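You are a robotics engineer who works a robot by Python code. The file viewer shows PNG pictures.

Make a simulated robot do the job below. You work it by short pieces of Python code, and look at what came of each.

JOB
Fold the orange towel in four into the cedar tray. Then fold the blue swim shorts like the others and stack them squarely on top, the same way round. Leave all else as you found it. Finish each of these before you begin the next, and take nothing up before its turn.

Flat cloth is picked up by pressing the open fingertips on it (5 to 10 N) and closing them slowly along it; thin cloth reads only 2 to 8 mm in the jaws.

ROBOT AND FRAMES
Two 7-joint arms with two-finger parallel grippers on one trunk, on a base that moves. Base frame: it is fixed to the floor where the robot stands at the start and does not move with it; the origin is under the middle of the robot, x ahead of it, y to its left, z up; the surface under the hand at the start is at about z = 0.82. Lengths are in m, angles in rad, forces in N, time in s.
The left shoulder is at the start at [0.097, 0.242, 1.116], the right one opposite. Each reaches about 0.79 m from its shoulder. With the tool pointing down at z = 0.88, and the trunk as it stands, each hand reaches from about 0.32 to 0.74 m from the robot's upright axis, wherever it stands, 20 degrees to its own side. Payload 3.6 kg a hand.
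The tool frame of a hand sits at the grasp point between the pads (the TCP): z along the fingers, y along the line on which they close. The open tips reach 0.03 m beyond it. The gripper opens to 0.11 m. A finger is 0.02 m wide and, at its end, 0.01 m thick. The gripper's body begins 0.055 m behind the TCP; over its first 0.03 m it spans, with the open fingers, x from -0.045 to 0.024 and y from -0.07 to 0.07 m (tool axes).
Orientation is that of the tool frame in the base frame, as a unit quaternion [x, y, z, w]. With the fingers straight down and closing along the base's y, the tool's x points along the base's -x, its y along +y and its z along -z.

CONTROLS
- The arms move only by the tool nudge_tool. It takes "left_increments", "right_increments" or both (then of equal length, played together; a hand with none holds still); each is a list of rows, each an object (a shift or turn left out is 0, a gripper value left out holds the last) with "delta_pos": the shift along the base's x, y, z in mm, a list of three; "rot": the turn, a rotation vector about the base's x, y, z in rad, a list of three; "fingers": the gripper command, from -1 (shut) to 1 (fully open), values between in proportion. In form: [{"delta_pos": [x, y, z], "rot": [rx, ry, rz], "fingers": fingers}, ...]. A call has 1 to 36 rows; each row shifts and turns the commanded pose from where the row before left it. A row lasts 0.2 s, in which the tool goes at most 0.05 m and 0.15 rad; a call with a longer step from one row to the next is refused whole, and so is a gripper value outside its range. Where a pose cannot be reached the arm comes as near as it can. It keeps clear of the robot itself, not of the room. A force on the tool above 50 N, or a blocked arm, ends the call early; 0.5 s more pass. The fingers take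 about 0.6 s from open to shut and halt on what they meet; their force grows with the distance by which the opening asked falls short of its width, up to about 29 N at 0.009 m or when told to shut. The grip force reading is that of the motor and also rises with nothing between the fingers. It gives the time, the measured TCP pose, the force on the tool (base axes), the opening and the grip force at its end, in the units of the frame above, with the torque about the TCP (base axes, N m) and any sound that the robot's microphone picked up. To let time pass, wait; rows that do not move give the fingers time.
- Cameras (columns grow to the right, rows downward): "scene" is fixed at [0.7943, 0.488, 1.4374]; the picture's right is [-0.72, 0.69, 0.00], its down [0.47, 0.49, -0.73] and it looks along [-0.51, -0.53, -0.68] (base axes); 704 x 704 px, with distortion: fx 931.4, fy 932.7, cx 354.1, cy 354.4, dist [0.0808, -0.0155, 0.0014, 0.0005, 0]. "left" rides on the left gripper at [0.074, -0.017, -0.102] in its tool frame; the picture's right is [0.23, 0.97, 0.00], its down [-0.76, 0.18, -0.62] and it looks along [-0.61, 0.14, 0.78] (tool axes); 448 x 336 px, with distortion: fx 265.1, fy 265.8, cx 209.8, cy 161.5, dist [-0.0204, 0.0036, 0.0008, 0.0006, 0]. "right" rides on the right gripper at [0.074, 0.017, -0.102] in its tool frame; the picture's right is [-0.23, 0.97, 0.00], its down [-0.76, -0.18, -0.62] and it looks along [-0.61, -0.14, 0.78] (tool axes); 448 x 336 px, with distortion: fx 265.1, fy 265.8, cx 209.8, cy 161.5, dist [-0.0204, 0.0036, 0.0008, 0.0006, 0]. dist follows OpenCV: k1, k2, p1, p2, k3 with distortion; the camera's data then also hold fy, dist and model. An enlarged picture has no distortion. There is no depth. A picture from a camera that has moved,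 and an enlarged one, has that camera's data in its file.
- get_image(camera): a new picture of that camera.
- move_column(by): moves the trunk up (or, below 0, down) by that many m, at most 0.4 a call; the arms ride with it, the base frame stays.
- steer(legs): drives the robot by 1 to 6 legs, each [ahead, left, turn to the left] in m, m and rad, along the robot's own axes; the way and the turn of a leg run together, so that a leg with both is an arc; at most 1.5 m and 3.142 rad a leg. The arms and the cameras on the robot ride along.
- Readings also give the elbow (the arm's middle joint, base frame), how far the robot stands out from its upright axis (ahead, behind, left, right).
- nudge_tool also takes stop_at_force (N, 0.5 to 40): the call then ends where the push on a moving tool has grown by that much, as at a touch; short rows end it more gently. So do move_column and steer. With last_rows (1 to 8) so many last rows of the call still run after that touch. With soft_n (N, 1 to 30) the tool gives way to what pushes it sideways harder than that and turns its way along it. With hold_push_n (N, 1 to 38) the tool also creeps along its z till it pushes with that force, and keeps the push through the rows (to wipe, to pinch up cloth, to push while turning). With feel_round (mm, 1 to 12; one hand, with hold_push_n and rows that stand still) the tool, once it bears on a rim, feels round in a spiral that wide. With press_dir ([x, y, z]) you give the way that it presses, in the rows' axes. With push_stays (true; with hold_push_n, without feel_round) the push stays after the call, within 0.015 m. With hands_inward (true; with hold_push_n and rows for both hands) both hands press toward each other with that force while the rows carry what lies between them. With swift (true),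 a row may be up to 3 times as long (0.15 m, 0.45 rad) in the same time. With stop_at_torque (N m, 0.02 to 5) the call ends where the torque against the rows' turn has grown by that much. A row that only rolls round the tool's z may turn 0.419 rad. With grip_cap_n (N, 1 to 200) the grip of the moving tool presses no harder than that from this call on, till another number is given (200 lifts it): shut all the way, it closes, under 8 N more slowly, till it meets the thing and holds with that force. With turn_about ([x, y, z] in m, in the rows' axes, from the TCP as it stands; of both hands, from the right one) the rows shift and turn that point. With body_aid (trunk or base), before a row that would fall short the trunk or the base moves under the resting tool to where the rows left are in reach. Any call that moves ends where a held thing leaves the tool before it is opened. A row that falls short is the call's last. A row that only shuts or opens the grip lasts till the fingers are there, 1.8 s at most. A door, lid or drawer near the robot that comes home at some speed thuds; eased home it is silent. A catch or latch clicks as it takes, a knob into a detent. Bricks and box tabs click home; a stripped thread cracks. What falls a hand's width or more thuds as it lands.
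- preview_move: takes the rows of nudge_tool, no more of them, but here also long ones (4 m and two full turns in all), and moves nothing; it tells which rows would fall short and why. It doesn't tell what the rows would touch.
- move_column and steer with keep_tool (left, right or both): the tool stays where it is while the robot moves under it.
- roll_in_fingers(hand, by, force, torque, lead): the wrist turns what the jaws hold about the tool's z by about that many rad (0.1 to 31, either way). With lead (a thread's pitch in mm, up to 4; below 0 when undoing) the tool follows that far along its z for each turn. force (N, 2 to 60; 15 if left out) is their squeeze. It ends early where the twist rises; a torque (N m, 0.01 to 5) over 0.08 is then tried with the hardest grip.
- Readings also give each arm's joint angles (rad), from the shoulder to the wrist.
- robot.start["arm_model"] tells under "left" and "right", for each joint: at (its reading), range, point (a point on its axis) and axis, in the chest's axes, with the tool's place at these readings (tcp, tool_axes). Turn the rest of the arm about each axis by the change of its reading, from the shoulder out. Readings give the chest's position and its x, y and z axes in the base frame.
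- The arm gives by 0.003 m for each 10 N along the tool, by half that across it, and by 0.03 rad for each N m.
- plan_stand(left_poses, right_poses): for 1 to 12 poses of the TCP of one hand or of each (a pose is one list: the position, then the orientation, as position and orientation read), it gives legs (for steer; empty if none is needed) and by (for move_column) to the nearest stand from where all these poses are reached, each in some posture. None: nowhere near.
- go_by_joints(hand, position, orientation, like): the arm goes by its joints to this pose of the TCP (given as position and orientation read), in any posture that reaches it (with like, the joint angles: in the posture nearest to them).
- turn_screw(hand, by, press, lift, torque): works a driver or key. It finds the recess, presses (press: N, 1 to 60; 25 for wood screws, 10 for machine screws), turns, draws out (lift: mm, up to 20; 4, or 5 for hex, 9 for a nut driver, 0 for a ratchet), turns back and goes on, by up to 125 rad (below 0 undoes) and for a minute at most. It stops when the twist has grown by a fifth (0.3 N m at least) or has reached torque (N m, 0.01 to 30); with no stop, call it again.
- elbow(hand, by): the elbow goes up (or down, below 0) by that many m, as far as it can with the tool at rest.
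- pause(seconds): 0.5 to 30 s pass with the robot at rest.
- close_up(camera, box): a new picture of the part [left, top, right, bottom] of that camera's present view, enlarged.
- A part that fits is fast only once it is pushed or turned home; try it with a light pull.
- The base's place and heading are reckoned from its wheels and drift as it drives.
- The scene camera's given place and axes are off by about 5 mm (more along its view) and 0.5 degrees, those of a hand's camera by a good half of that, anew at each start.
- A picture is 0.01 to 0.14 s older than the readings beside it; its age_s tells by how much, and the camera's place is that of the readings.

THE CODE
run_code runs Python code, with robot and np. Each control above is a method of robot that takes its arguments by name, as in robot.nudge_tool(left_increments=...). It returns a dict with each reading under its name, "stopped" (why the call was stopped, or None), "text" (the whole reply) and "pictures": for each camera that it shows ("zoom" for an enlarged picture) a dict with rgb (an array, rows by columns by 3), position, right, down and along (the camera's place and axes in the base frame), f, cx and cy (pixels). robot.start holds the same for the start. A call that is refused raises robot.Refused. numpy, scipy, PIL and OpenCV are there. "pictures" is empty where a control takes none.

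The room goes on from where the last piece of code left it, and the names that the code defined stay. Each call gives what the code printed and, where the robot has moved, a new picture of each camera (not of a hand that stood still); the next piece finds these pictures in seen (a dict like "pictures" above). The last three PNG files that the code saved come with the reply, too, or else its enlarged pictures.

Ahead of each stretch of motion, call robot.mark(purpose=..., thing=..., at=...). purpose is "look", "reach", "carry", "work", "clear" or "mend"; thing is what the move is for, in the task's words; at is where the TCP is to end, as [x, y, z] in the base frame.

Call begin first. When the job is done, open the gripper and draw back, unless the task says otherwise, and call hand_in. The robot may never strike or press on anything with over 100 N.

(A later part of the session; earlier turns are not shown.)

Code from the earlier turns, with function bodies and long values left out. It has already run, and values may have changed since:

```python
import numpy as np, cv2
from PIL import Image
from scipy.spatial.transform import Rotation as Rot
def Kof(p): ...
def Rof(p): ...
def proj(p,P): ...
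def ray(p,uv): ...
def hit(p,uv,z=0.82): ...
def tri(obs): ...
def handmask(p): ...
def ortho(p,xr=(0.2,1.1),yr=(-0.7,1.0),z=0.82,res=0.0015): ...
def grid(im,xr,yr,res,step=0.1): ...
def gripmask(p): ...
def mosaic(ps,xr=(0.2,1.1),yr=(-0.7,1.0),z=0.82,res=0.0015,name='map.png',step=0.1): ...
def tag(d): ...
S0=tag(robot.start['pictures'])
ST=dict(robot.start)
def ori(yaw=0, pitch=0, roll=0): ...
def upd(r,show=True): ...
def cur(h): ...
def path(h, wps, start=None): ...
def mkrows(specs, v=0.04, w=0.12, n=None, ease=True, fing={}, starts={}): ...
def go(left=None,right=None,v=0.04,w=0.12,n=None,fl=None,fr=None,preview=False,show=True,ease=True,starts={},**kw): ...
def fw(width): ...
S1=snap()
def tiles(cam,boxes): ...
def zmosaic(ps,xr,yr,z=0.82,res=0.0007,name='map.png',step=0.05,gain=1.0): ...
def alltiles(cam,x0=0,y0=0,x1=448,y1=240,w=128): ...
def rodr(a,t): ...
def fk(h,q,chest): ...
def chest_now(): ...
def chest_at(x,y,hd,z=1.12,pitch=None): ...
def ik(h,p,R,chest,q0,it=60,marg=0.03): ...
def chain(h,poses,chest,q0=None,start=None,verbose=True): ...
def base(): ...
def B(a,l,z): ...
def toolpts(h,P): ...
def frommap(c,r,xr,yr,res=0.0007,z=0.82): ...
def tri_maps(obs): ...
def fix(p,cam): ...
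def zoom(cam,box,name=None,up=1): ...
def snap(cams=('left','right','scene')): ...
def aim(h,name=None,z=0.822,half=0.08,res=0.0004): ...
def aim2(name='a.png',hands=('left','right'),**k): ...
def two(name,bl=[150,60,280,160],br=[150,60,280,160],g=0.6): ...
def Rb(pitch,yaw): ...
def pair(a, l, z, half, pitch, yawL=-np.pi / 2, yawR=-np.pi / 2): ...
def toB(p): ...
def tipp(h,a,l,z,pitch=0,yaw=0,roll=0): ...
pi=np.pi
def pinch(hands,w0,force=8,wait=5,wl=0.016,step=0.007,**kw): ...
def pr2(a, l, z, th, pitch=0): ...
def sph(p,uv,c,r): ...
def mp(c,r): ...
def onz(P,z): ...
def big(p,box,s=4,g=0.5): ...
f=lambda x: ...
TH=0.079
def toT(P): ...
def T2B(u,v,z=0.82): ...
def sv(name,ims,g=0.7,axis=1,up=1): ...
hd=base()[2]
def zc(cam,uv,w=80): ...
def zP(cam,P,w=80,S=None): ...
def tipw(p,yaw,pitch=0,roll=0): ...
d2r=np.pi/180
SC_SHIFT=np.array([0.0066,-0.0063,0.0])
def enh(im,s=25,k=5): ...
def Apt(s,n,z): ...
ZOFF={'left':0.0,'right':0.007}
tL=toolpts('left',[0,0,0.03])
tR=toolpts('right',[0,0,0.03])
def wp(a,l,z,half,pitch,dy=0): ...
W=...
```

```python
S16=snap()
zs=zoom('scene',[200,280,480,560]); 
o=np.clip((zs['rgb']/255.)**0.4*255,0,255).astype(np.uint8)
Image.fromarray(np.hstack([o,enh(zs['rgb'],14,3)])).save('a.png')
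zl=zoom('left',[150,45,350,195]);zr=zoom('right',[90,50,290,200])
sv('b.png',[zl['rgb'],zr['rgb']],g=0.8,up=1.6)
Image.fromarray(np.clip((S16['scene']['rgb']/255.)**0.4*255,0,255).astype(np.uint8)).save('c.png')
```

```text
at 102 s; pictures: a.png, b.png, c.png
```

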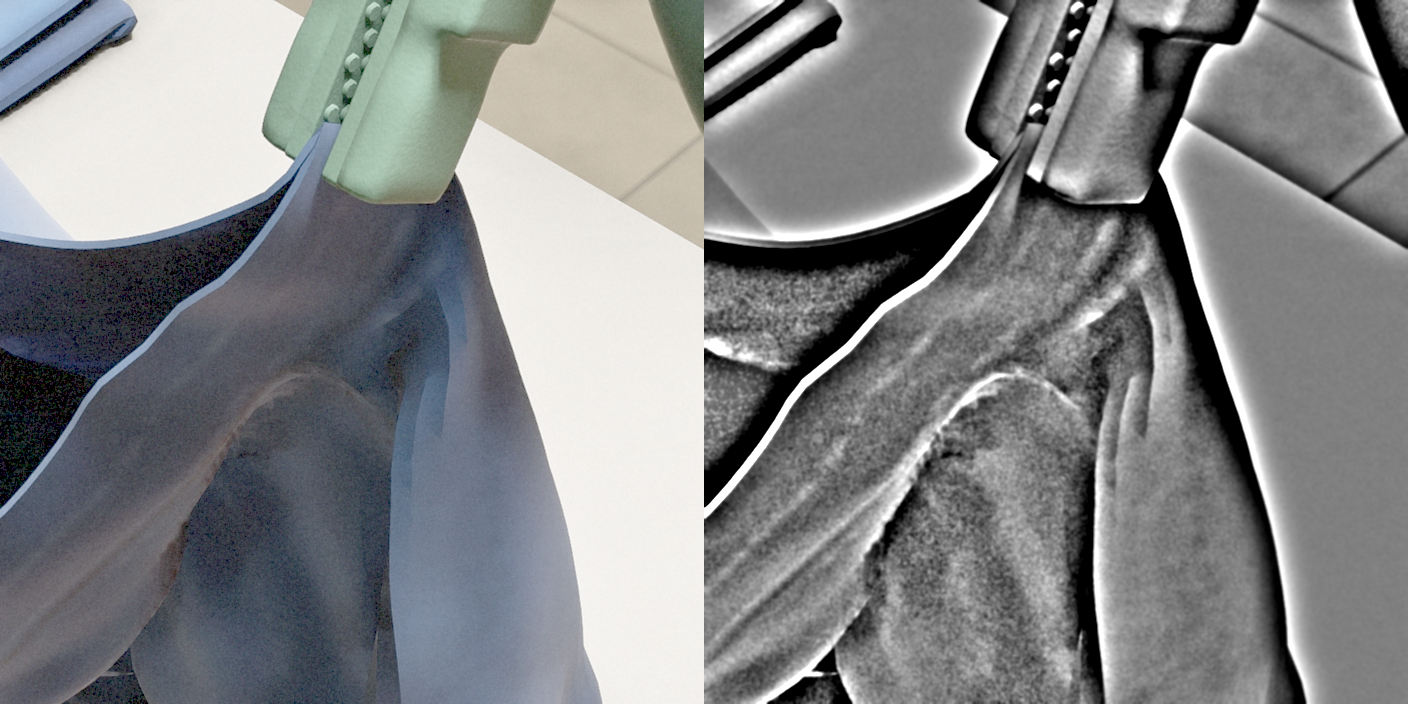

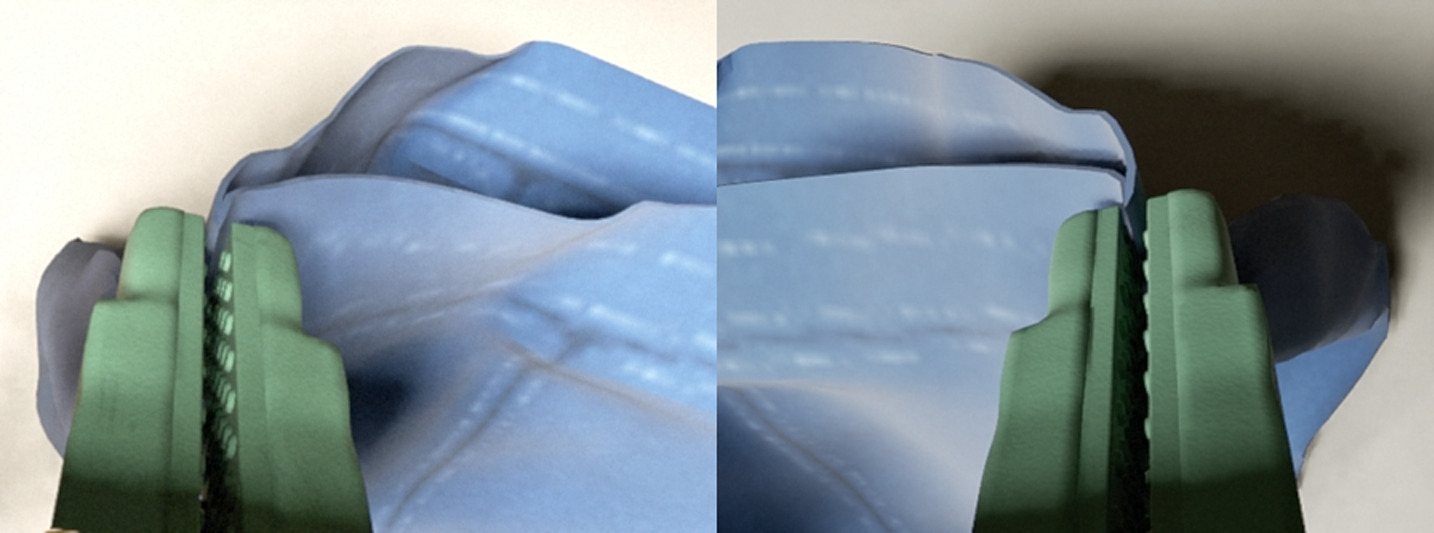

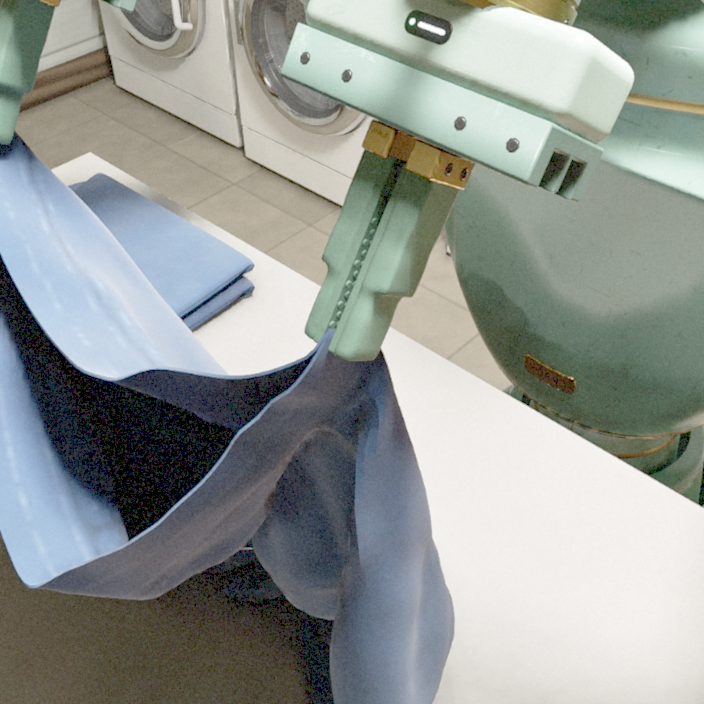

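```python
W=[wp(0.58,0.02,1.31,0.135,-0.8),wp(0.55,0.02,1.40,0.143,-1.0)]
r=go(left=[w[0] for w in W],right=[w[1] for w in W],preview=True,v=0.03)
if 'every row is in reach' in r['text']:
    go(left=[w[0] for w in W],right=[w[1] for w in W],v=0.03)
    print(ST['left_joint angles'],ST['right_joint angles'],ST['left_elbow'],ST['right_elbow'])
    S17=snap(); Image.fromarray(np.clip((S17['scene']['rgb']/255.)**0.45*255,0,255).astype(np.uint8)).save('c.png')
```

```text
9 rows; every row is in reach
t 104.0 stopped: None
  left [0.5351 0.2973 1.417 ] q [ 0.878  0.033  0.478 -0.02 ] F [0.2, -0.3, -1.3] w 0.0027 g 23.0
  right [0.5582 0.0119 1.423 ] q [ 0.878  0.037  0.477 -0.019] F [-0.8, 2.9, -1.1] w 0.0029 g 23.8
[2.608, 0.358, -1.023, 1.25, 2.18, -2.498, -1.398] [2.866, 0.347, -1.484, 1.176, -2.274, 2.056, 0.134] [0.3211, 0.45, 1.2901] [0.322, -0.2001, 1.331]
at 106 s; pictures: scene, right, left, c.png
```

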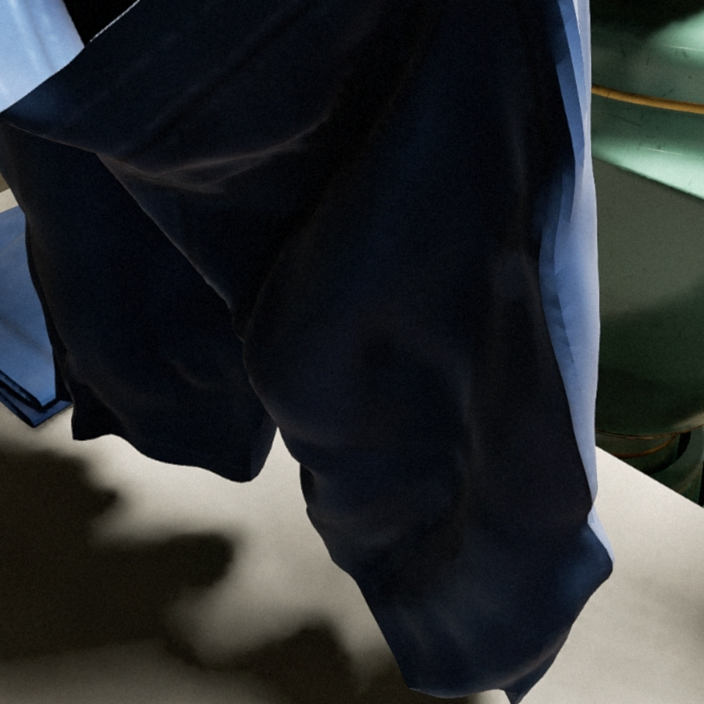

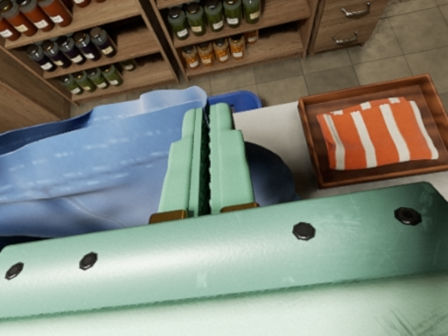

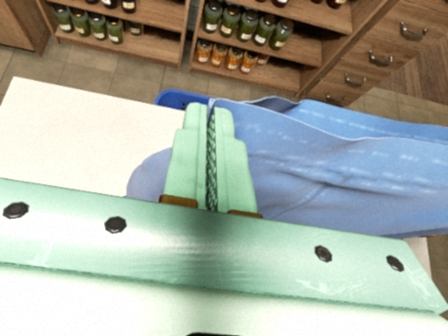

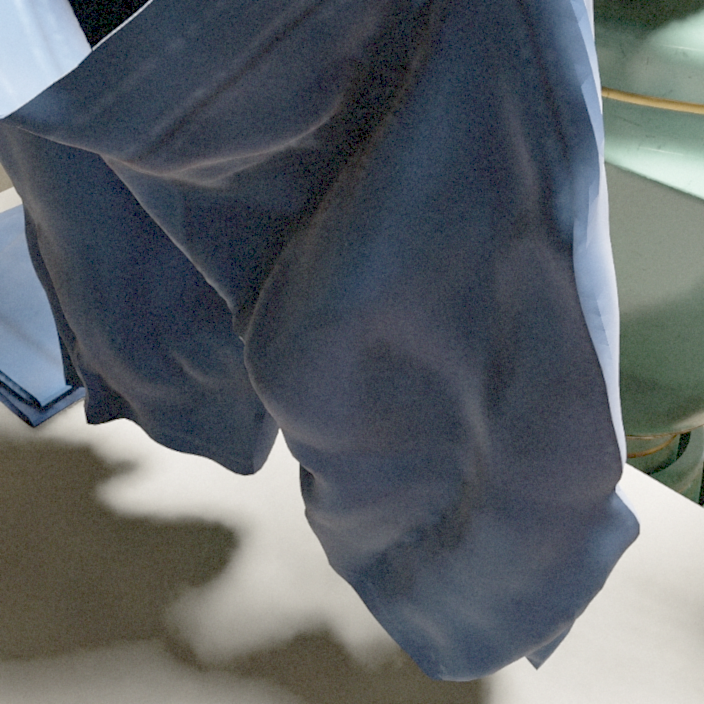

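```python
ey=np.array([-np.sin(hd),np.cos(hd),0]);ex=np.array([np.cos(hd),np.sin(hd),0])
def scn(p=None):
    p=dict(p if p is not None else robot.get_image(camera='scene')['pictures']['scene']); p['position']=np.array([0.7943,0.488,1.4374])+SC_SHIFT; p['cam']='scene'; return p
def hita(p,uv,a):
    v=ray(p,uv); o=p['position']; a0=toB(o)[0]; t=(a-a0)/(v@ex); return o+v*t[:,None]
sc=scn(S17['scene'])
for P in hita(sc,[[85,420],[250,472],[440,680],[538,668],[640,525]],0.55): print(np.round(toB(P),3),round(P[2],3))
n=8
r=upd(robot.nudge_tool(left_increments=[{'delta_pos':list(ey*3)}]*n,right_increments=[{'delta_pos':list(-ey*3)}]*n,stop_at_force=2.5))
tL=toolpts('left',[0,0,0.03]);tR=toolpts('right',[0,0,0.03]);print(np.linalg.norm(tL-tR))
S17=snap(); Image.fromarray(np.clip((S17['scene']['rgb']/255.)**0.45*255,0,255).astype(np.uint8)).save('c.png')
```

```text
[ 0.55 -0.21] 0.855
[0.55  0.004] 0.957
[0.55 0.17] 0.89
[0.55  0.229] 0.976
[0.55  0.255] 1.124
t 110.7 stopped: stopped in row 4 (right hand): the force on the tool changed by as much as was asked; the commanded pose now lies on the row's line, as far along as the tool got
  left [0.536  0.3042 1.4165] q [ 0.878  0.033  0.477 -0.019] F [0.3, -1.9, -1.1] w 0.0027 g 22.9
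  right [0.5591 0.0061 1.4231] q [ 0.878  0.037  0.477 -0.02 ] F [-1.1, 4.8, -1.1] w 0.0029 g 24.0
0.29889935701849274
at 112 s; pictures: scene, right, left, c.png
```

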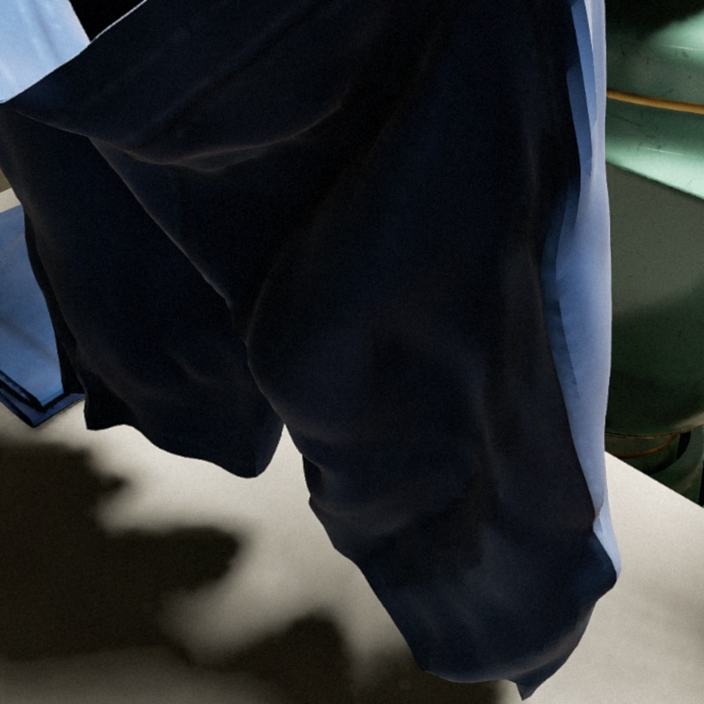

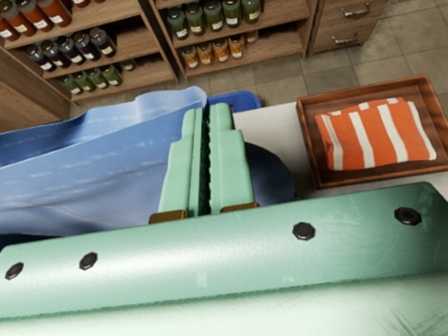

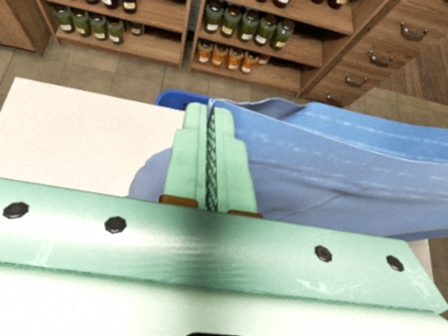

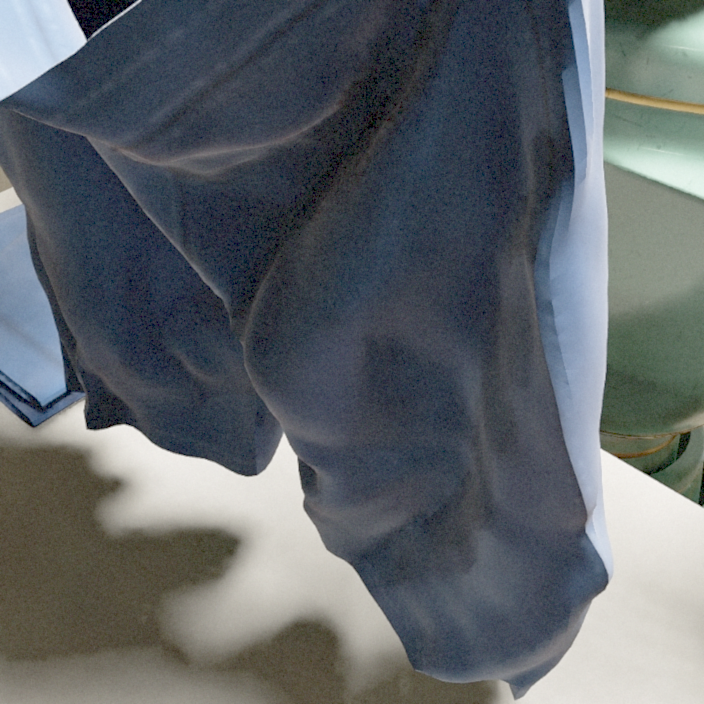

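```python
print('sink legs, washer corner',hit(S0['scene'],[[455,256],[627,343],[400,234]],0).round(2).tolist())
half=0.1485
q={h:np.array(ST[h+'_joint angles']) for h in('left','right')}
W=[wp(0.50,0.02,1.36,half,-1.0),wp(0.56,0.02,1.28,half,-0.9),wp(0.76,0.02,1.10,half,-0.85),wp(0.57,0.02,1.10,half,-0.6),wp(0.76,0.02,0.90,half,-0.6),wp(0.81,0.02,0.835,half,-0.6)]
for i,h in enumerate(('left','right')): chain(h,[w[i] for w in W],chest_now())
```

```text
sink legs, washer corner [[-0.71, -0.73, 0.0], [-0.75, -0.23, 0.0], [-0.68, -0.89, 0.0]]
left [0.485 0.299 1.376] err 0.000 0.00 worst 0.000 [ 2.65  0.53 -1.12  1.6   2.38 -2.49 -1.17] elbow [0.3  0.5  1.28]
left [0.547 0.304 1.299] err 0.000 0.00 worst 0.000 [ 2.41  0.55 -1.09  1.67  2.23 -2.42 -1.21] elbow [0.34 0.51 1.23]
left [0.747 0.32  1.12 ] err 0.000 0.00 worst 0.000 [ 1.83  0.35 -0.92  1.29  1.35 -1.89 -1.87] elbow [0.42 0.46 1.08]
left [0.564 0.305 1.125] err 0.000 0.00 worst 0.000 [ 2.03  0.63 -1.09  1.89  2.24 -2.41 -1.08] elbow [0.37 0.53 1.13]
left [0.753 0.32  0.925] err 0.000 0.00 worst 0.000 [ 1.49  0.31 -0.86  1.22  1.21 -1.8  -1.96] elbow [0.41 0.44 0.98]
left [0.803 0.324 0.86 ] err 0.000 0.00 worst 0.000 [ 1.52  0.16 -0.91  0.79  1.04 -1.41 -2.25] elbow [0.42 0.4  0.99]
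right [0.509 0.003 1.383] err 0.000 0.00 worst 0.000 [ 2.88  0.49 -1.45  1.53 -2.27  2.13  0.31] elbow [ 0.31 -0.24  1.32]
right [0.57  0.008 1.306] err 0.000 0.00 worst 0.000 [ 2.68  0.52 -1.46  1.61 -2.3   2.03  0.4 ] elbow [ 0.36 -0.25  1.28]
right [0.771 0.024 1.127] err 0.000 0.00 worst 0.000 [ 2.17  0.38 -1.51  1.24 -2.44  1.54  0.45] elbow [ 0.45 -0.2   1.17]
right [0.587 0.009 1.132] err 0.000 0.00 worst 0.000 [ 2.37  0.6  -1.5   1.84 -2.27  1.98  0.58] elbow [ 0.41 -0.27  1.21]
right [0.776 0.024 0.932] err 0.000 0.00 worst 0.000 [ 1.87  0.36 -1.56  1.19 -2.42  1.42  0.5 ] elbow [ 0.47 -0.19  1.08]
right [0.826 0.028 0.867] err 0.000 0.00 worst 0.000 [ 1.74  0.17 -1.52  0.74 -2.36  1.21  0.35] elbow [ 0.47 -0.13  1.04]
at 112 s; pictures: none, as the robot has not moved
```

```python
robot.mark(purpose='work',thing='blue swim shorts',at=list(T2B(0.55,0.88,0.86)))
r=upd(robot.steer(legs=[[-0.31,0.11,0.0]])); print(base(),toT(np.r_[base()[:2],0]))
hd=base()[2]
W=[wp(0.50,0.02,1.33,half,-0.9),wp(0.495,0.02,1.20,half,-0.65),wp(0.52,0.02,1.11,half,-0.5),wp(0.555,0.02,1.085,half,-0.45)]
r=go(left=[w[0] for w in W],right=[w[1] for w in W],preview=True,v=0.03)
if 'every row is in reach' in r['text']:
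    go(left=[w[0] for w in W],right=[w[1] for w in W],v=0.03)
    print(ST['left_joint angles'],ST['right_joint angles'],ST['left_elbow'],ST['right_elbow'])
```

```text
t 115.6 stopped: None
  left [0.2156 0.3909 1.4169] q [ 0.878  0.034  0.478 -0.019] F [-0.1, -1.6, -1.1] w 0.0027 g 23.2
  right [0.2392 0.0928 1.4235] q [ 0.878  0.038  0.477 -0.02 ] F [-1.1, 4.5, -1.2] w 0.0029 g 23.3
[-0.2974, 0.1881, 0.084] [[-0.561  0.727]]
14 rows; every row is in reach
t 120.2 stopped: None
  left [0.2284 0.4009 1.1119] q [ 0.973  0.04   0.225 -0.01 ] F [0.2, -0.9, -1.5] w 0.0027 g 23.5
  right [0.2534 0.1052 1.1186] q [ 0.974  0.04   0.225 -0.009] F [0.0, 1.9, -1.2] w 0.0029 g 24.2
[2.168, 0.689, -1.272, 1.864, 2.365, -2.274, -1.159] [2.32, 0.562, -1.45, 1.794, -2.232, 2.094, 0.522] [0.0288, 0.6301, 1.1631] [0.0991, -0.169, 1.203]
at 120 s; pictures: scene, right, left
```

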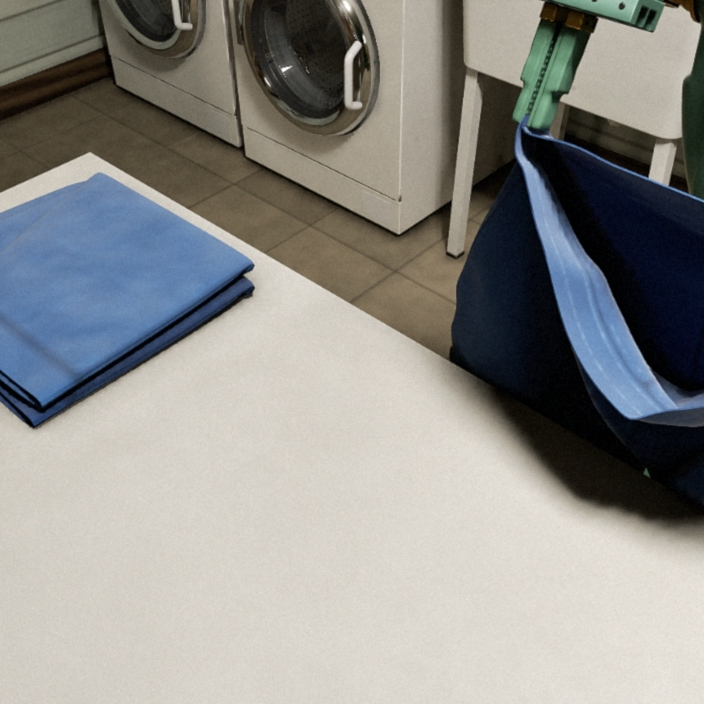

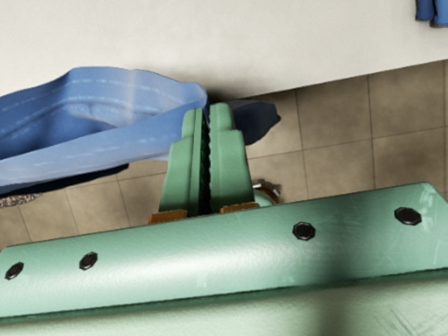

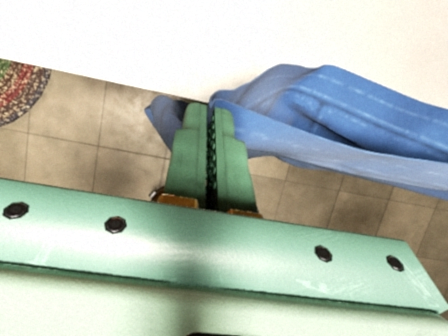

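```python
robot.mark(purpose='work',thing='blue swim shorts',at=list(T2B(0.41,0.895,0.86)))
r=upd(robot.steer(legs=[[0.315,0.0,0.0]])); print(base(),toT(np.r_[base()[:2],0]))
hd=base()[2]
print(toT(toolpts('left',[0,0,0.03])),toT(toolpts('right',[0,0,0.03])))
```

```text
t 126.4 stopped: None
  left [0.5432 0.4264 1.1122] q [ 0.974  0.039  0.225 -0.01 ] F [0.0, -0.7, -0.9] w 0.0027 g 22.7
  right [0.5676 0.1305 1.119 ] q [ 0.974  0.039  0.225 -0.009] F [-0.2, 1.8, -1.0] w 0.0029 g 24.0
[0.0229, 0.2119, 0.079] [[-0.239  0.726]]
[[0.309 0.899]] [[0.31  0.602]]
at 127 s; pictures: scene, right, left
```

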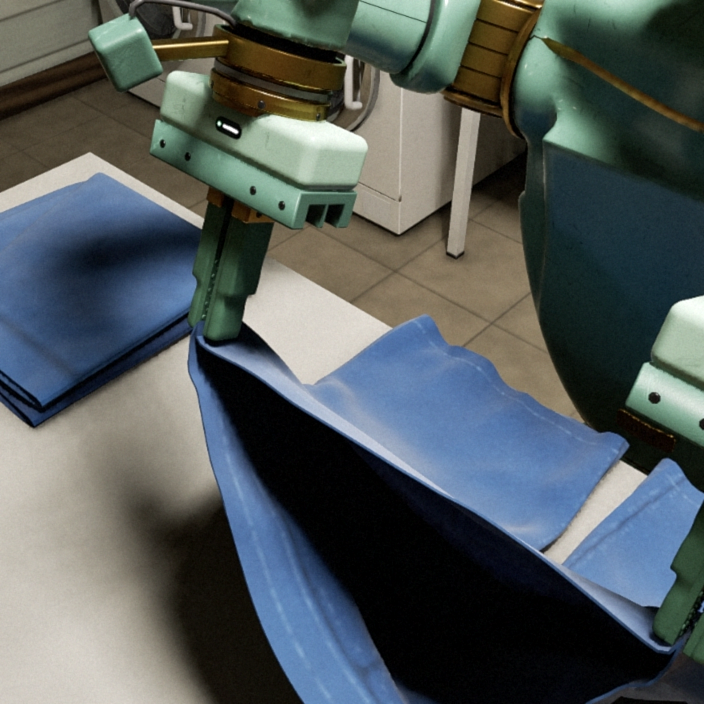

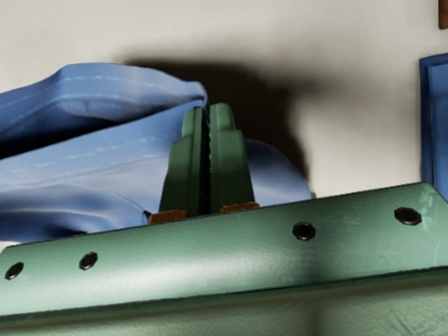

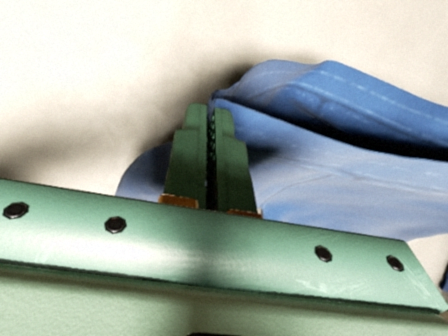

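```python
S18=snap(); sc=scn(S18['scene'])
print('edge now',toT(hit(sc,[[91,152.5],[703,504]],0.82)))
print('hem',toT(hit(sc,[[427,315],[628,440],[668,460],[543,550],[315,385]],0.825)))
W=[wp(0.60,0.02,1.03,half,-0.42),wp(0.66,0.02,0.95,half,-0.36),wp(0.70,0.02,0.875,half,-0.3),wp(0.708,0.02,0.836,half,-0.28)]
r=go(left=[w[0] for w in W],right=[w[1] for w in W],preview=True,v=0.025)
if 'every row is in reach' in r['text']:
    go(left=[w[0] for w in W],right=[w[1] for w in W],v=0.025)
    print(ST['left_joint angles'],ST['right_joint angles'],ST['left_elbow'],ST['right_elbow'])
    two('a.png',[100,20,340,200],[100,20,340,200],0.55)
```

```text
edge now [[ 0.006 -0.007]
 [ 0.005  0.822]]
hem [[-0.026  0.508]
 [-0.012  0.743]
 [-0.014  0.78 ]
 [ 0.135  0.753]
 [ 0.122  0.493]]
14 rows; every row is in reach
t 132.0 stopped: None
  left [0.7075 0.4352 0.8638] q [ 0.989  0.037  0.14  -0.004] F [-0.3, 0.2, -0.3] w 0.0027 g 23.3
  right [0.7307 0.1394 0.8717] q [ 0.99   0.04   0.138 -0.006] F [-0.1, 0.8, 0.0] w 0.0029 g 23.1
[1.585, 0.368, -1.161, 1.131, 1.627, -1.845, -1.892] [1.806, 0.302, -1.566, 1.072, -2.272, 1.618, 0.309] [0.4041, 0.5709, 1.0069] [0.466, -0.0618, 1.0611]
at 132 s; pictures: scene, right, left, a.png
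```

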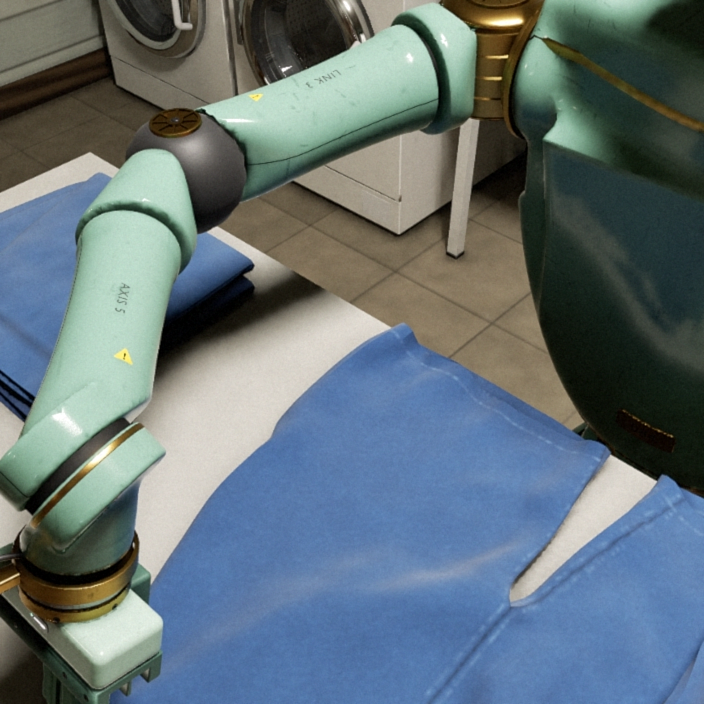

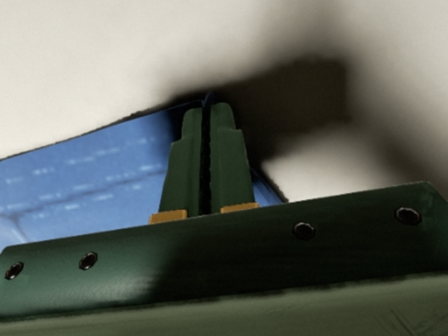

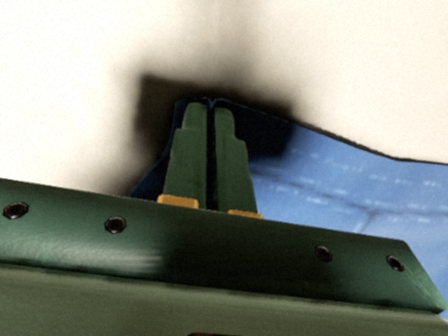

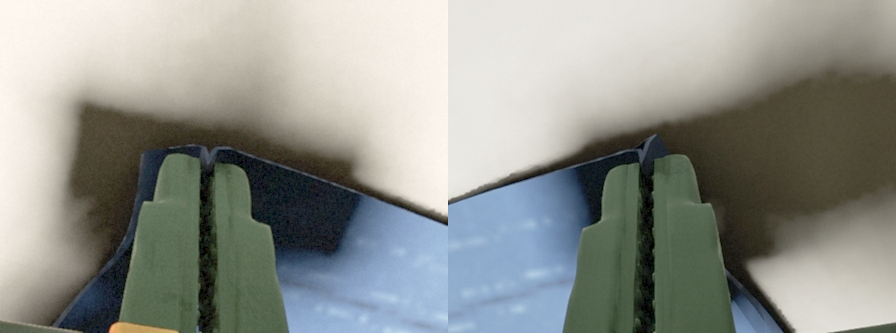

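```python
robot.mark(purpose='clear',thing='blue swim shorts',at=list(tipp('left',0.66,0.22,1.17,0,-pi)[0]))
o=fw(0.024)
rows=[{'fingers':o},{}]
upd(robot.nudge_tool(left_increments=rows,right_increments=rows),False)
L=[tipp('left',0.703,0.168,0.88,-0.28,-pi),tipp('left',0.66,0.20,1.17,-0.03,-pi)]
Rr=[tipp('right',0.703,-0.128,0.88,-0.28,-pi),tipp('right',0.73,-0.13,1.0,-0.25,-pi)]
go(left=L,right=Rr,v=0.04)
S19=snap()
def orthoT(p,ur,vr,z,res):
    us=np.arange(ur[1],ur[0],-res); vs=np.arange(vr[1],vr[0],-res); U,V=np.meshgrid(us,vs,indexing='ij')
    X=0.3188+U*np.cos(TH)-V*np.sin(TH);Y=-0.4927+U*np.sin(TH)+V*np.cos(TH)
    uv=proj(p,np.c_[X.ravel(),Y.ravel(),np.full(X.size,z)]).reshape(X.shape+(2,)).astype(np.float32)
    im=cv2.remap(p['rgb'],uv[...,0],uv[...,1],cv2.INTER_CUBIC); h,w=p['rgb'].shape[:2]
    return im,(uv[...,0]>=0)&(uv[...,0]<w-1)&(uv[...,1]>=0)&(uv[...,1]<h-1)
def tmap(ps,ur=(-0.06,0.64),vr=(0.4,1.1),z=0.825,res=0.001,g=0.75,step=0.05):
    acc=None
    for p in ps:
        im,m=orthoT(p,ur,vr,z,res); wgt=np.minimum(cv2.distanceTransform(m.astype(np.uint8),cv2.DIST_L2,3),40).astype(float)**2
        if acc is None: acc=np.zeros(im.shape);Wt=np.zeros(m.shape)
        acc+=im*wgt[...,None];Wt+=wgt
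    out=np.clip((acc/np.maximum(Wt,1e-6)[...,None]/255.)**g*255,0,255).astype(np.uint8)
    return grid(out,ur,vr,res,step) if step else out
TL19=alltiles('left',0,0,448,240,w=200);TR19=alltiles('right',0,0,448,240,w=200)
Image.fromarray(np.hstack([tmap(TL19),tmap([scn(S19['scene'])])])).save('a.png')
Image.fromarray(tmap(TR19,(0.3,0.6),(0.45,1.0),res=0.0005,z=0.832)).save('b.png')
```

```text
t 136.3 stopped: None
  left [0.668  0.4566 1.1559] q [ 0.999  0.038  0.037 -0.006] F [0.0, 0.4, -0.2] w 0.0237 g 0.1
  right [0.7487 0.139  1.036 ] q [ 0.991  0.04   0.128 -0.003] F [0.1, 0.6, -0.1] w 0.0238 g 0.1
at 136 s; pictures: scene, right, left, a.png, b.png
```

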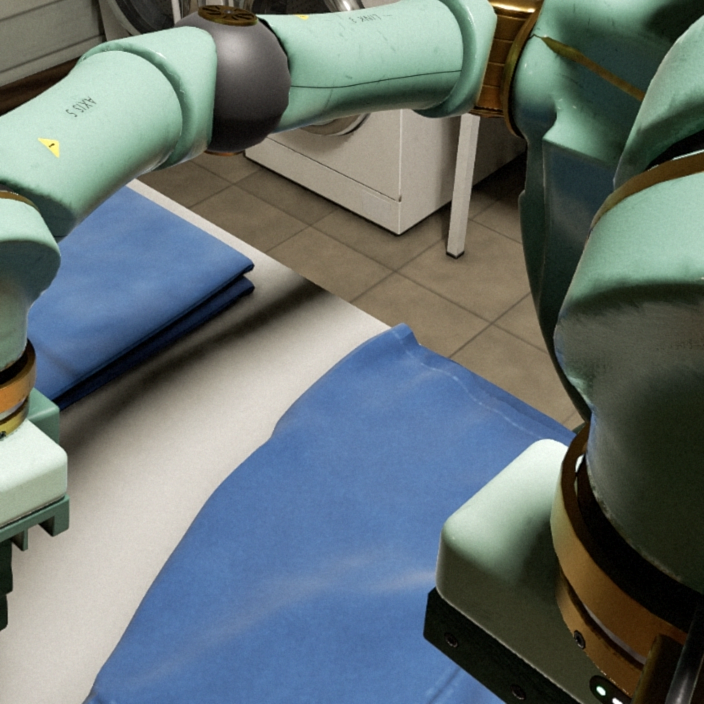

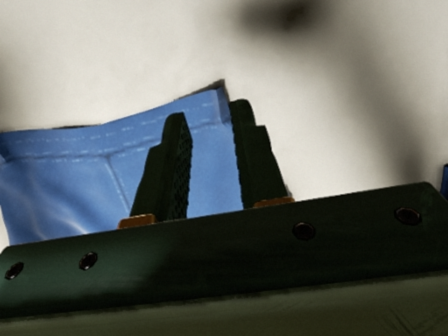

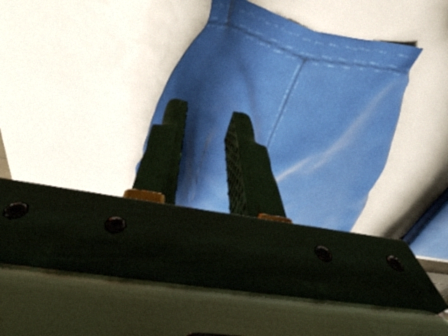

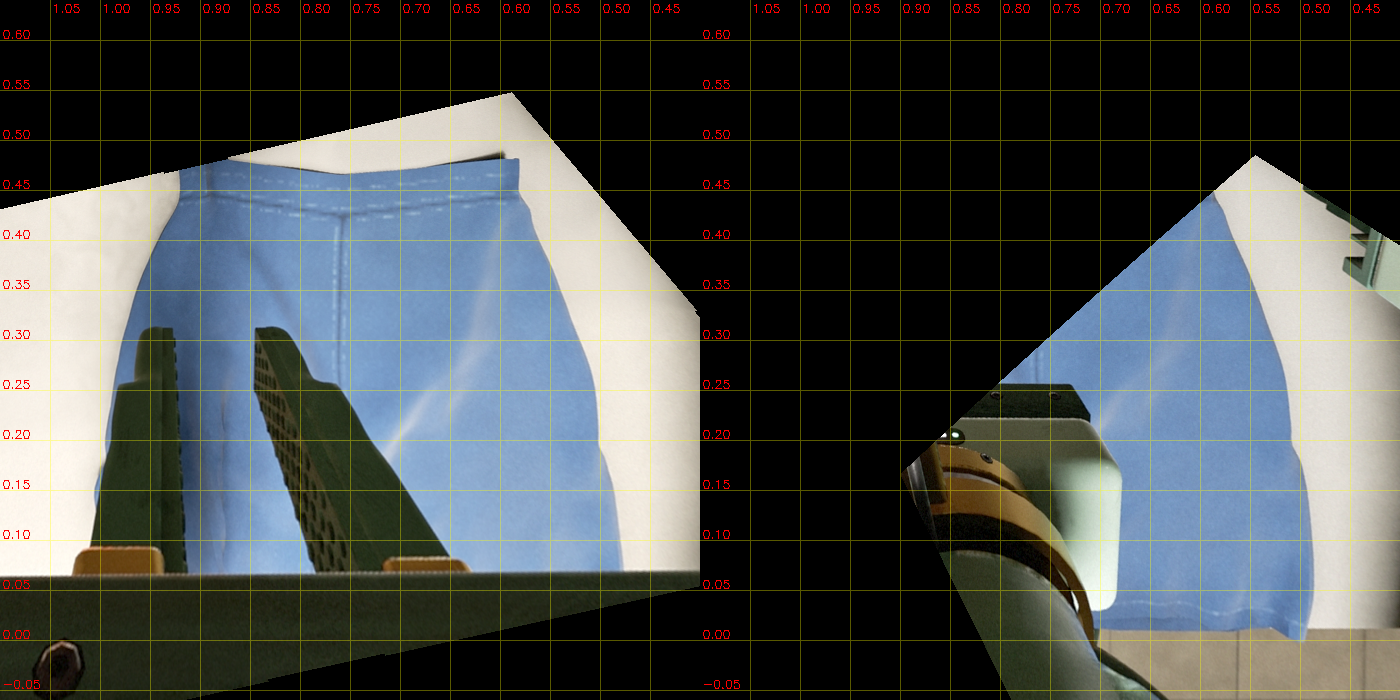

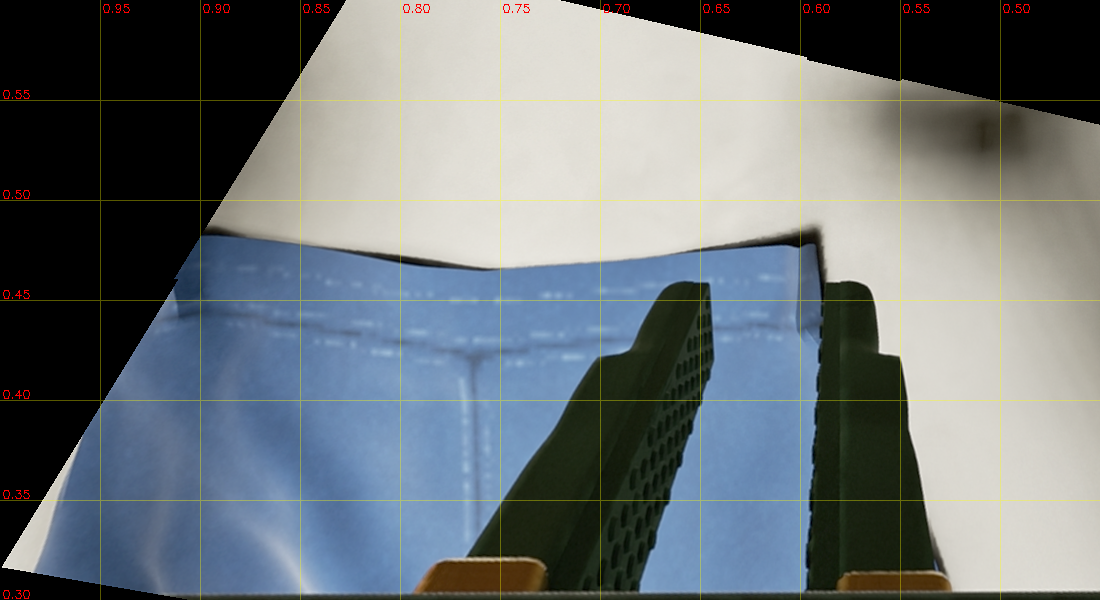

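```python
zr=zoom('right',[165,65,265,140]); zl=zoom('left',[175,0,275,75]); zl2=zoom('left',[360,25,448,91]); zr2=zoom('right',[0,110,120,200])
sv('a.png',[np.hstack([z['rgb'][:333] for z in(zl,zl2,zr)]),np.hstack([enh(z['rgb'][:333],10,4) for z in(zl,zl2,zr)])],g=0.7,axis=0)
zs=zoom('scene',[60,300,464,704])
Image.fromarray(np.hstack([enh(zs['rgb'],20,8),enh(tmap(TL19,step=None),14,8)[:700][np.minimum(np.arange(704),699)]])).save('b.png')
Image.fromarray(enh(tmap([sc for sc in [scn(zoom('scene',[0,100,300,440]))]],ur=(-0.02,0.33),vr=(-0.02,0.40),z=0.85,res=0.0005,step=None),20,4)).save('c.png')
```

```text
at 136 s; pictures: a.png, b.png, c.png
```

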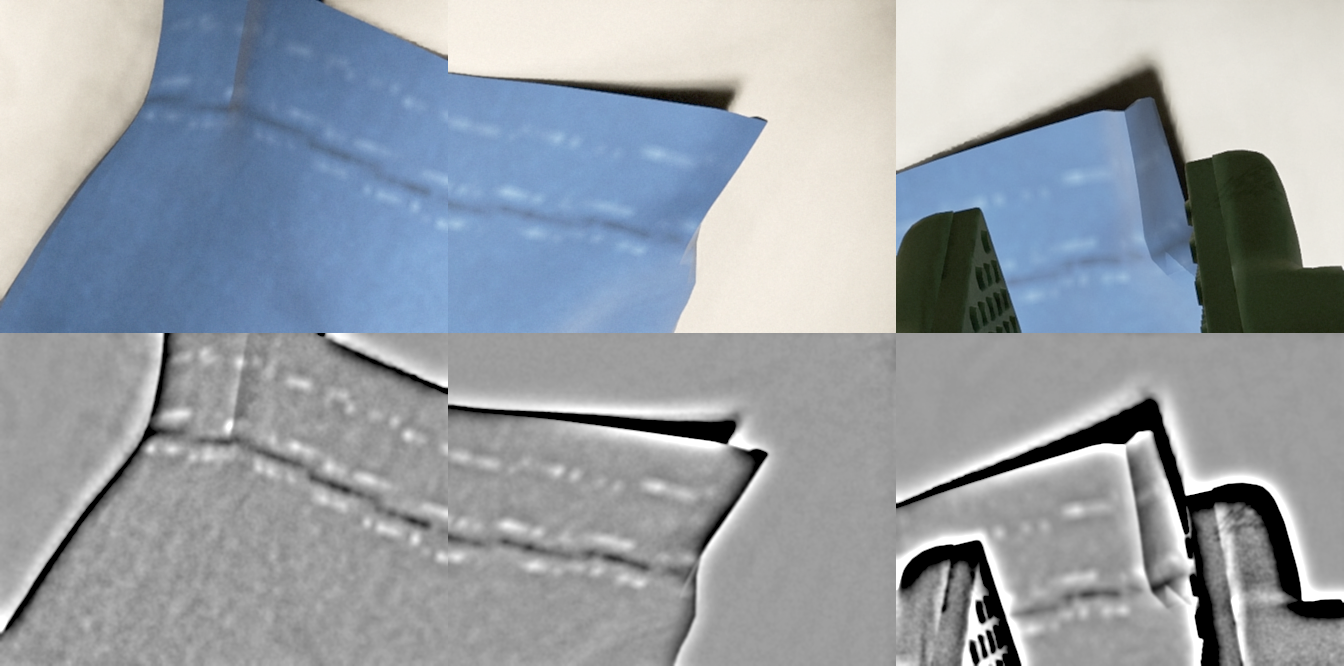

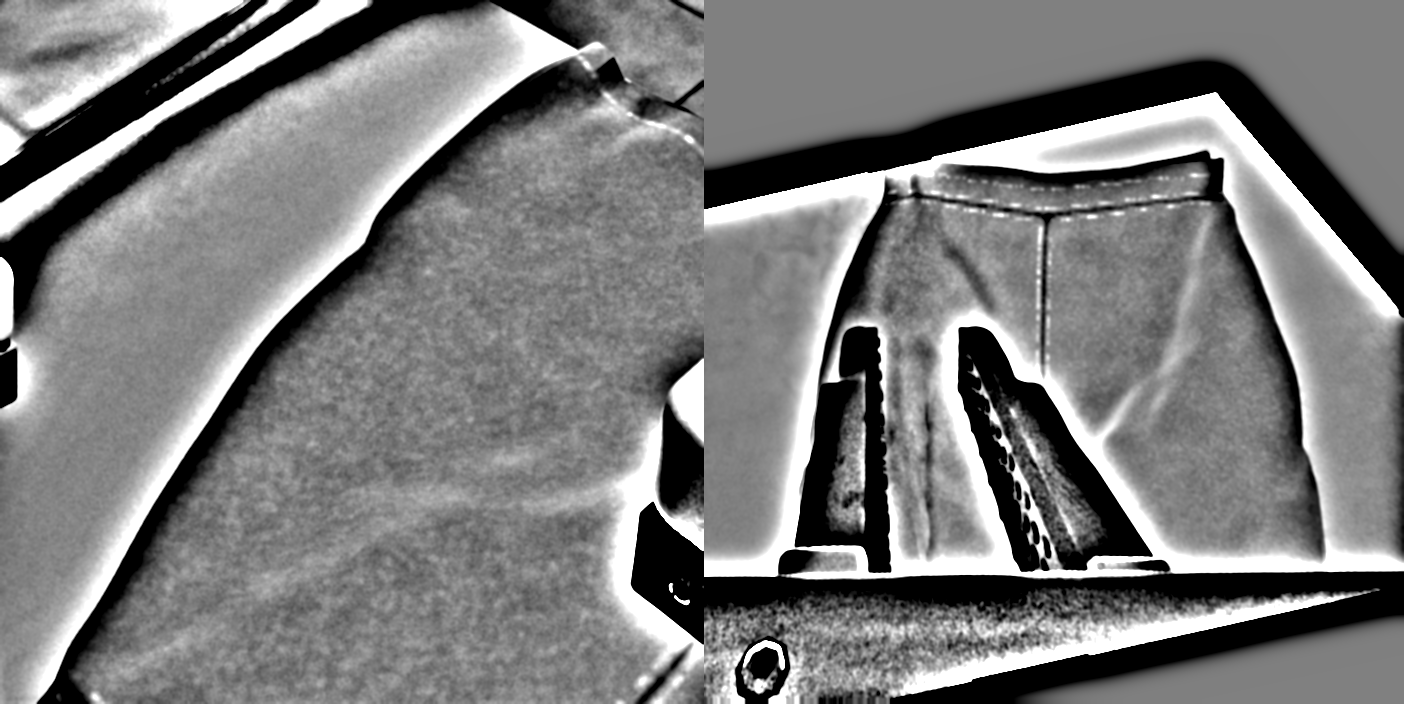

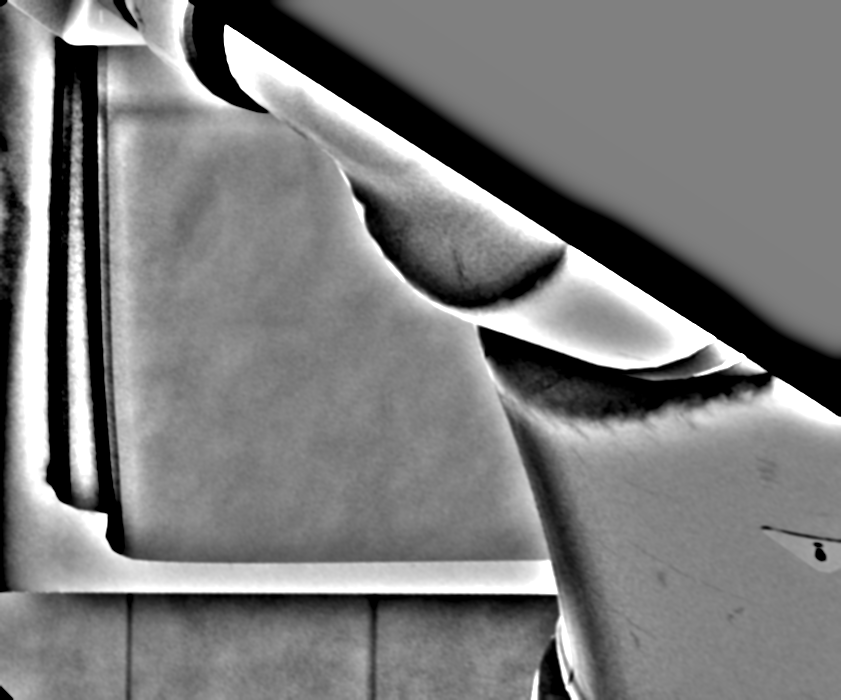

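```python
sc=scn(S19['scene'])
# picture at t=120: right grip, far waistband's lowest point
R120=Rot.from_quat([0.974,0.04,0.225,-0.009]);gR=np.array([0.2534,0.1052,1.1186])+R120.apply([0.01,0,0.03]);gL=np.array([0.2284,0.4009,1.1119])+R120.apply([0.01,0,0.03])
print(proj(sc,gR))
nrm=(gL-gR);nrm[2]=0;nrm/=np.linalg.norm(nrm)
for off in(-0.01,0,0.015):
    v=ray(sc,[630,420])[0];t=((gL+gR)/2+off*nrm-sc['position'])@nrm/(v@nrm);P=sc['position']+v*t
    print(off,P,np.linalg.norm(P-gR),np.linalg.norm(P-gL))
# the stack, triangulated from the start pictures (scene, right low, right high)
print('waist centre corner',tri([(S0['scene'],[42,410]),(S0['right'],[199,142.5]),(S1['right'],[203,78.5])]))
def mpx(c,r): return proj(S1['right'],frommap(c,r,(0.4,1.0),(-0.6,-0.05),z=0.85))[0]
print('waist outer',tri([(S0['right'],[123,161]),(S1['right'],mpx(412,549))]))
print('hem outer',tri([(S0['right'],[14,152.5]),(S1['right'],mpx(560,638))]))
print('hem outer lower',tri([(S0['right'],[-4,149]),(S1['right'],mpx(585,656))]))
for zz in(0.845,0.85,0.855): print(zz,toT(hit(S0['scene'],[[42,410],[254,266],[99,174]],zz)).tolist(),toT(hit(S1['right'],[mpx(134,568),mpx(412,549),mpx(560,638)],zz)).tolist())
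```

```text
[[519.50070257 111.02228643]]
-0.01 [0.24680051 0.24345007 0.84631178] 0.28600115097318407 0.290569245289248
0 [0.27585307 0.255942   0.87730374] 0.26461691359184764 0.259106411574925
0.015 [0.31943192 0.2746799  0.92379168] 0.2443615052381688 0.22033351360652245
waist centre corner (array([ 0.60403384, -0.14309925,  0.83191251]), [0.017019939786526373, 0.011117793570320741, 0.006159074359346401])
waist outer (array([ 0.65892165, -0.35196887,  0.7660123 ]), [0.025419550336570538, 0.025419550336570368])
hem outer (array([ 0.55441231, -0.44353484,  0.8473921 ]), [0.00023359514517465985, 0.00023359514517471252])
hem outer lower (array([ 0.53764071, -0.45452203,  0.85814005]), [0.001055038991257321, 0.0010550389912572268])
0.845 [[0.311, 0.358], [0.045, 0.346], [0.045, 0.084]] [[0.312, 0.325], [0.31, 0.128], [0.239, 0.029]]
0.85 [[0.313, 0.363], [0.05, 0.351], [0.049, 0.091]] [[0.31, 0.325], [0.308, 0.13], [0.238, 0.032]]
0.855 [[0.315, 0.368], [0.054, 0.356], [0.054, 0.098]] [[0.308, 0.326], [0.306, 0.133], [0.237, 0.035]]
at 136 s; pictures: none, as the robot has not moved
```

```python
def tipT(h,u,v,z,yaw=-pi,pitch=0,roll=0):
    R=Rot.from_euler('z',TH)*Rot.from_euler('y',pitch)*Rot.from_euler('x',roll)*ori(yaw); return (T2B(u,v,z+ZOFF[h])-R.apply([0,0,0.03]),R)
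def tipnow(h): 
    p=toolpts(h,[0,0,0.03]); return np.r_[toT(p)[0],round(p[2]-ZOFF[h],3)]
L=[tipT('left',0.462,0.90,0.93,-pi,-0.05),tipT('left',0.466,0.896,0.855,-pi,-0.05)]
Rr=[tipT('right',0.466,0.615,0.90,-pi,-0.1),tipT('right',0.462,0.617,0.858,-pi,-0.05)]
r=go(left=L,right=Rr,preview=True)
if 'every row is in reach' in r['text']:
    robot.mark(purpose='mend',thing='blue swim shorts',at=list(L[-1][0]))
    go(left=L,right=Rr,fl=fw(0.028),fr=fw(0.028))
    print(ST['left_joint angles'],ST['right_joint angles'],ST['left_elbow'],ST['right_elbow'])
    aim2('b.png',z=0.835,half=0.06,res=0.0003); two('a.png',[130,40,310,175],[130,40,310,175],0.5)
```

```text
9 rows; every row is in reach
t 139.6 stopped: None
  left [0.7112 0.4373 0.8846] q [ 0.999  0.038  0.028 -0.004] F [0.1, 0.3, 0.0] w 0.0277 g 0.0
  right [0.7298 0.1587 0.8948] q [ 0.999  0.037  0.024 -0.002] F [0.5, 0.1, -0.1] w 0.0278 g 0.0
[1.707, 0.187, -1.147, 0.705, 1.847, -2.063, -1.991] [1.878, 0.049, -1.625, 0.578, -2.117, 1.855, -0.056] [0.4241, 0.517, 1.0419] [0.4658, 0.017, 1.0818]
at 140 s; pictures: scene, right, left, b.png, a.png
```

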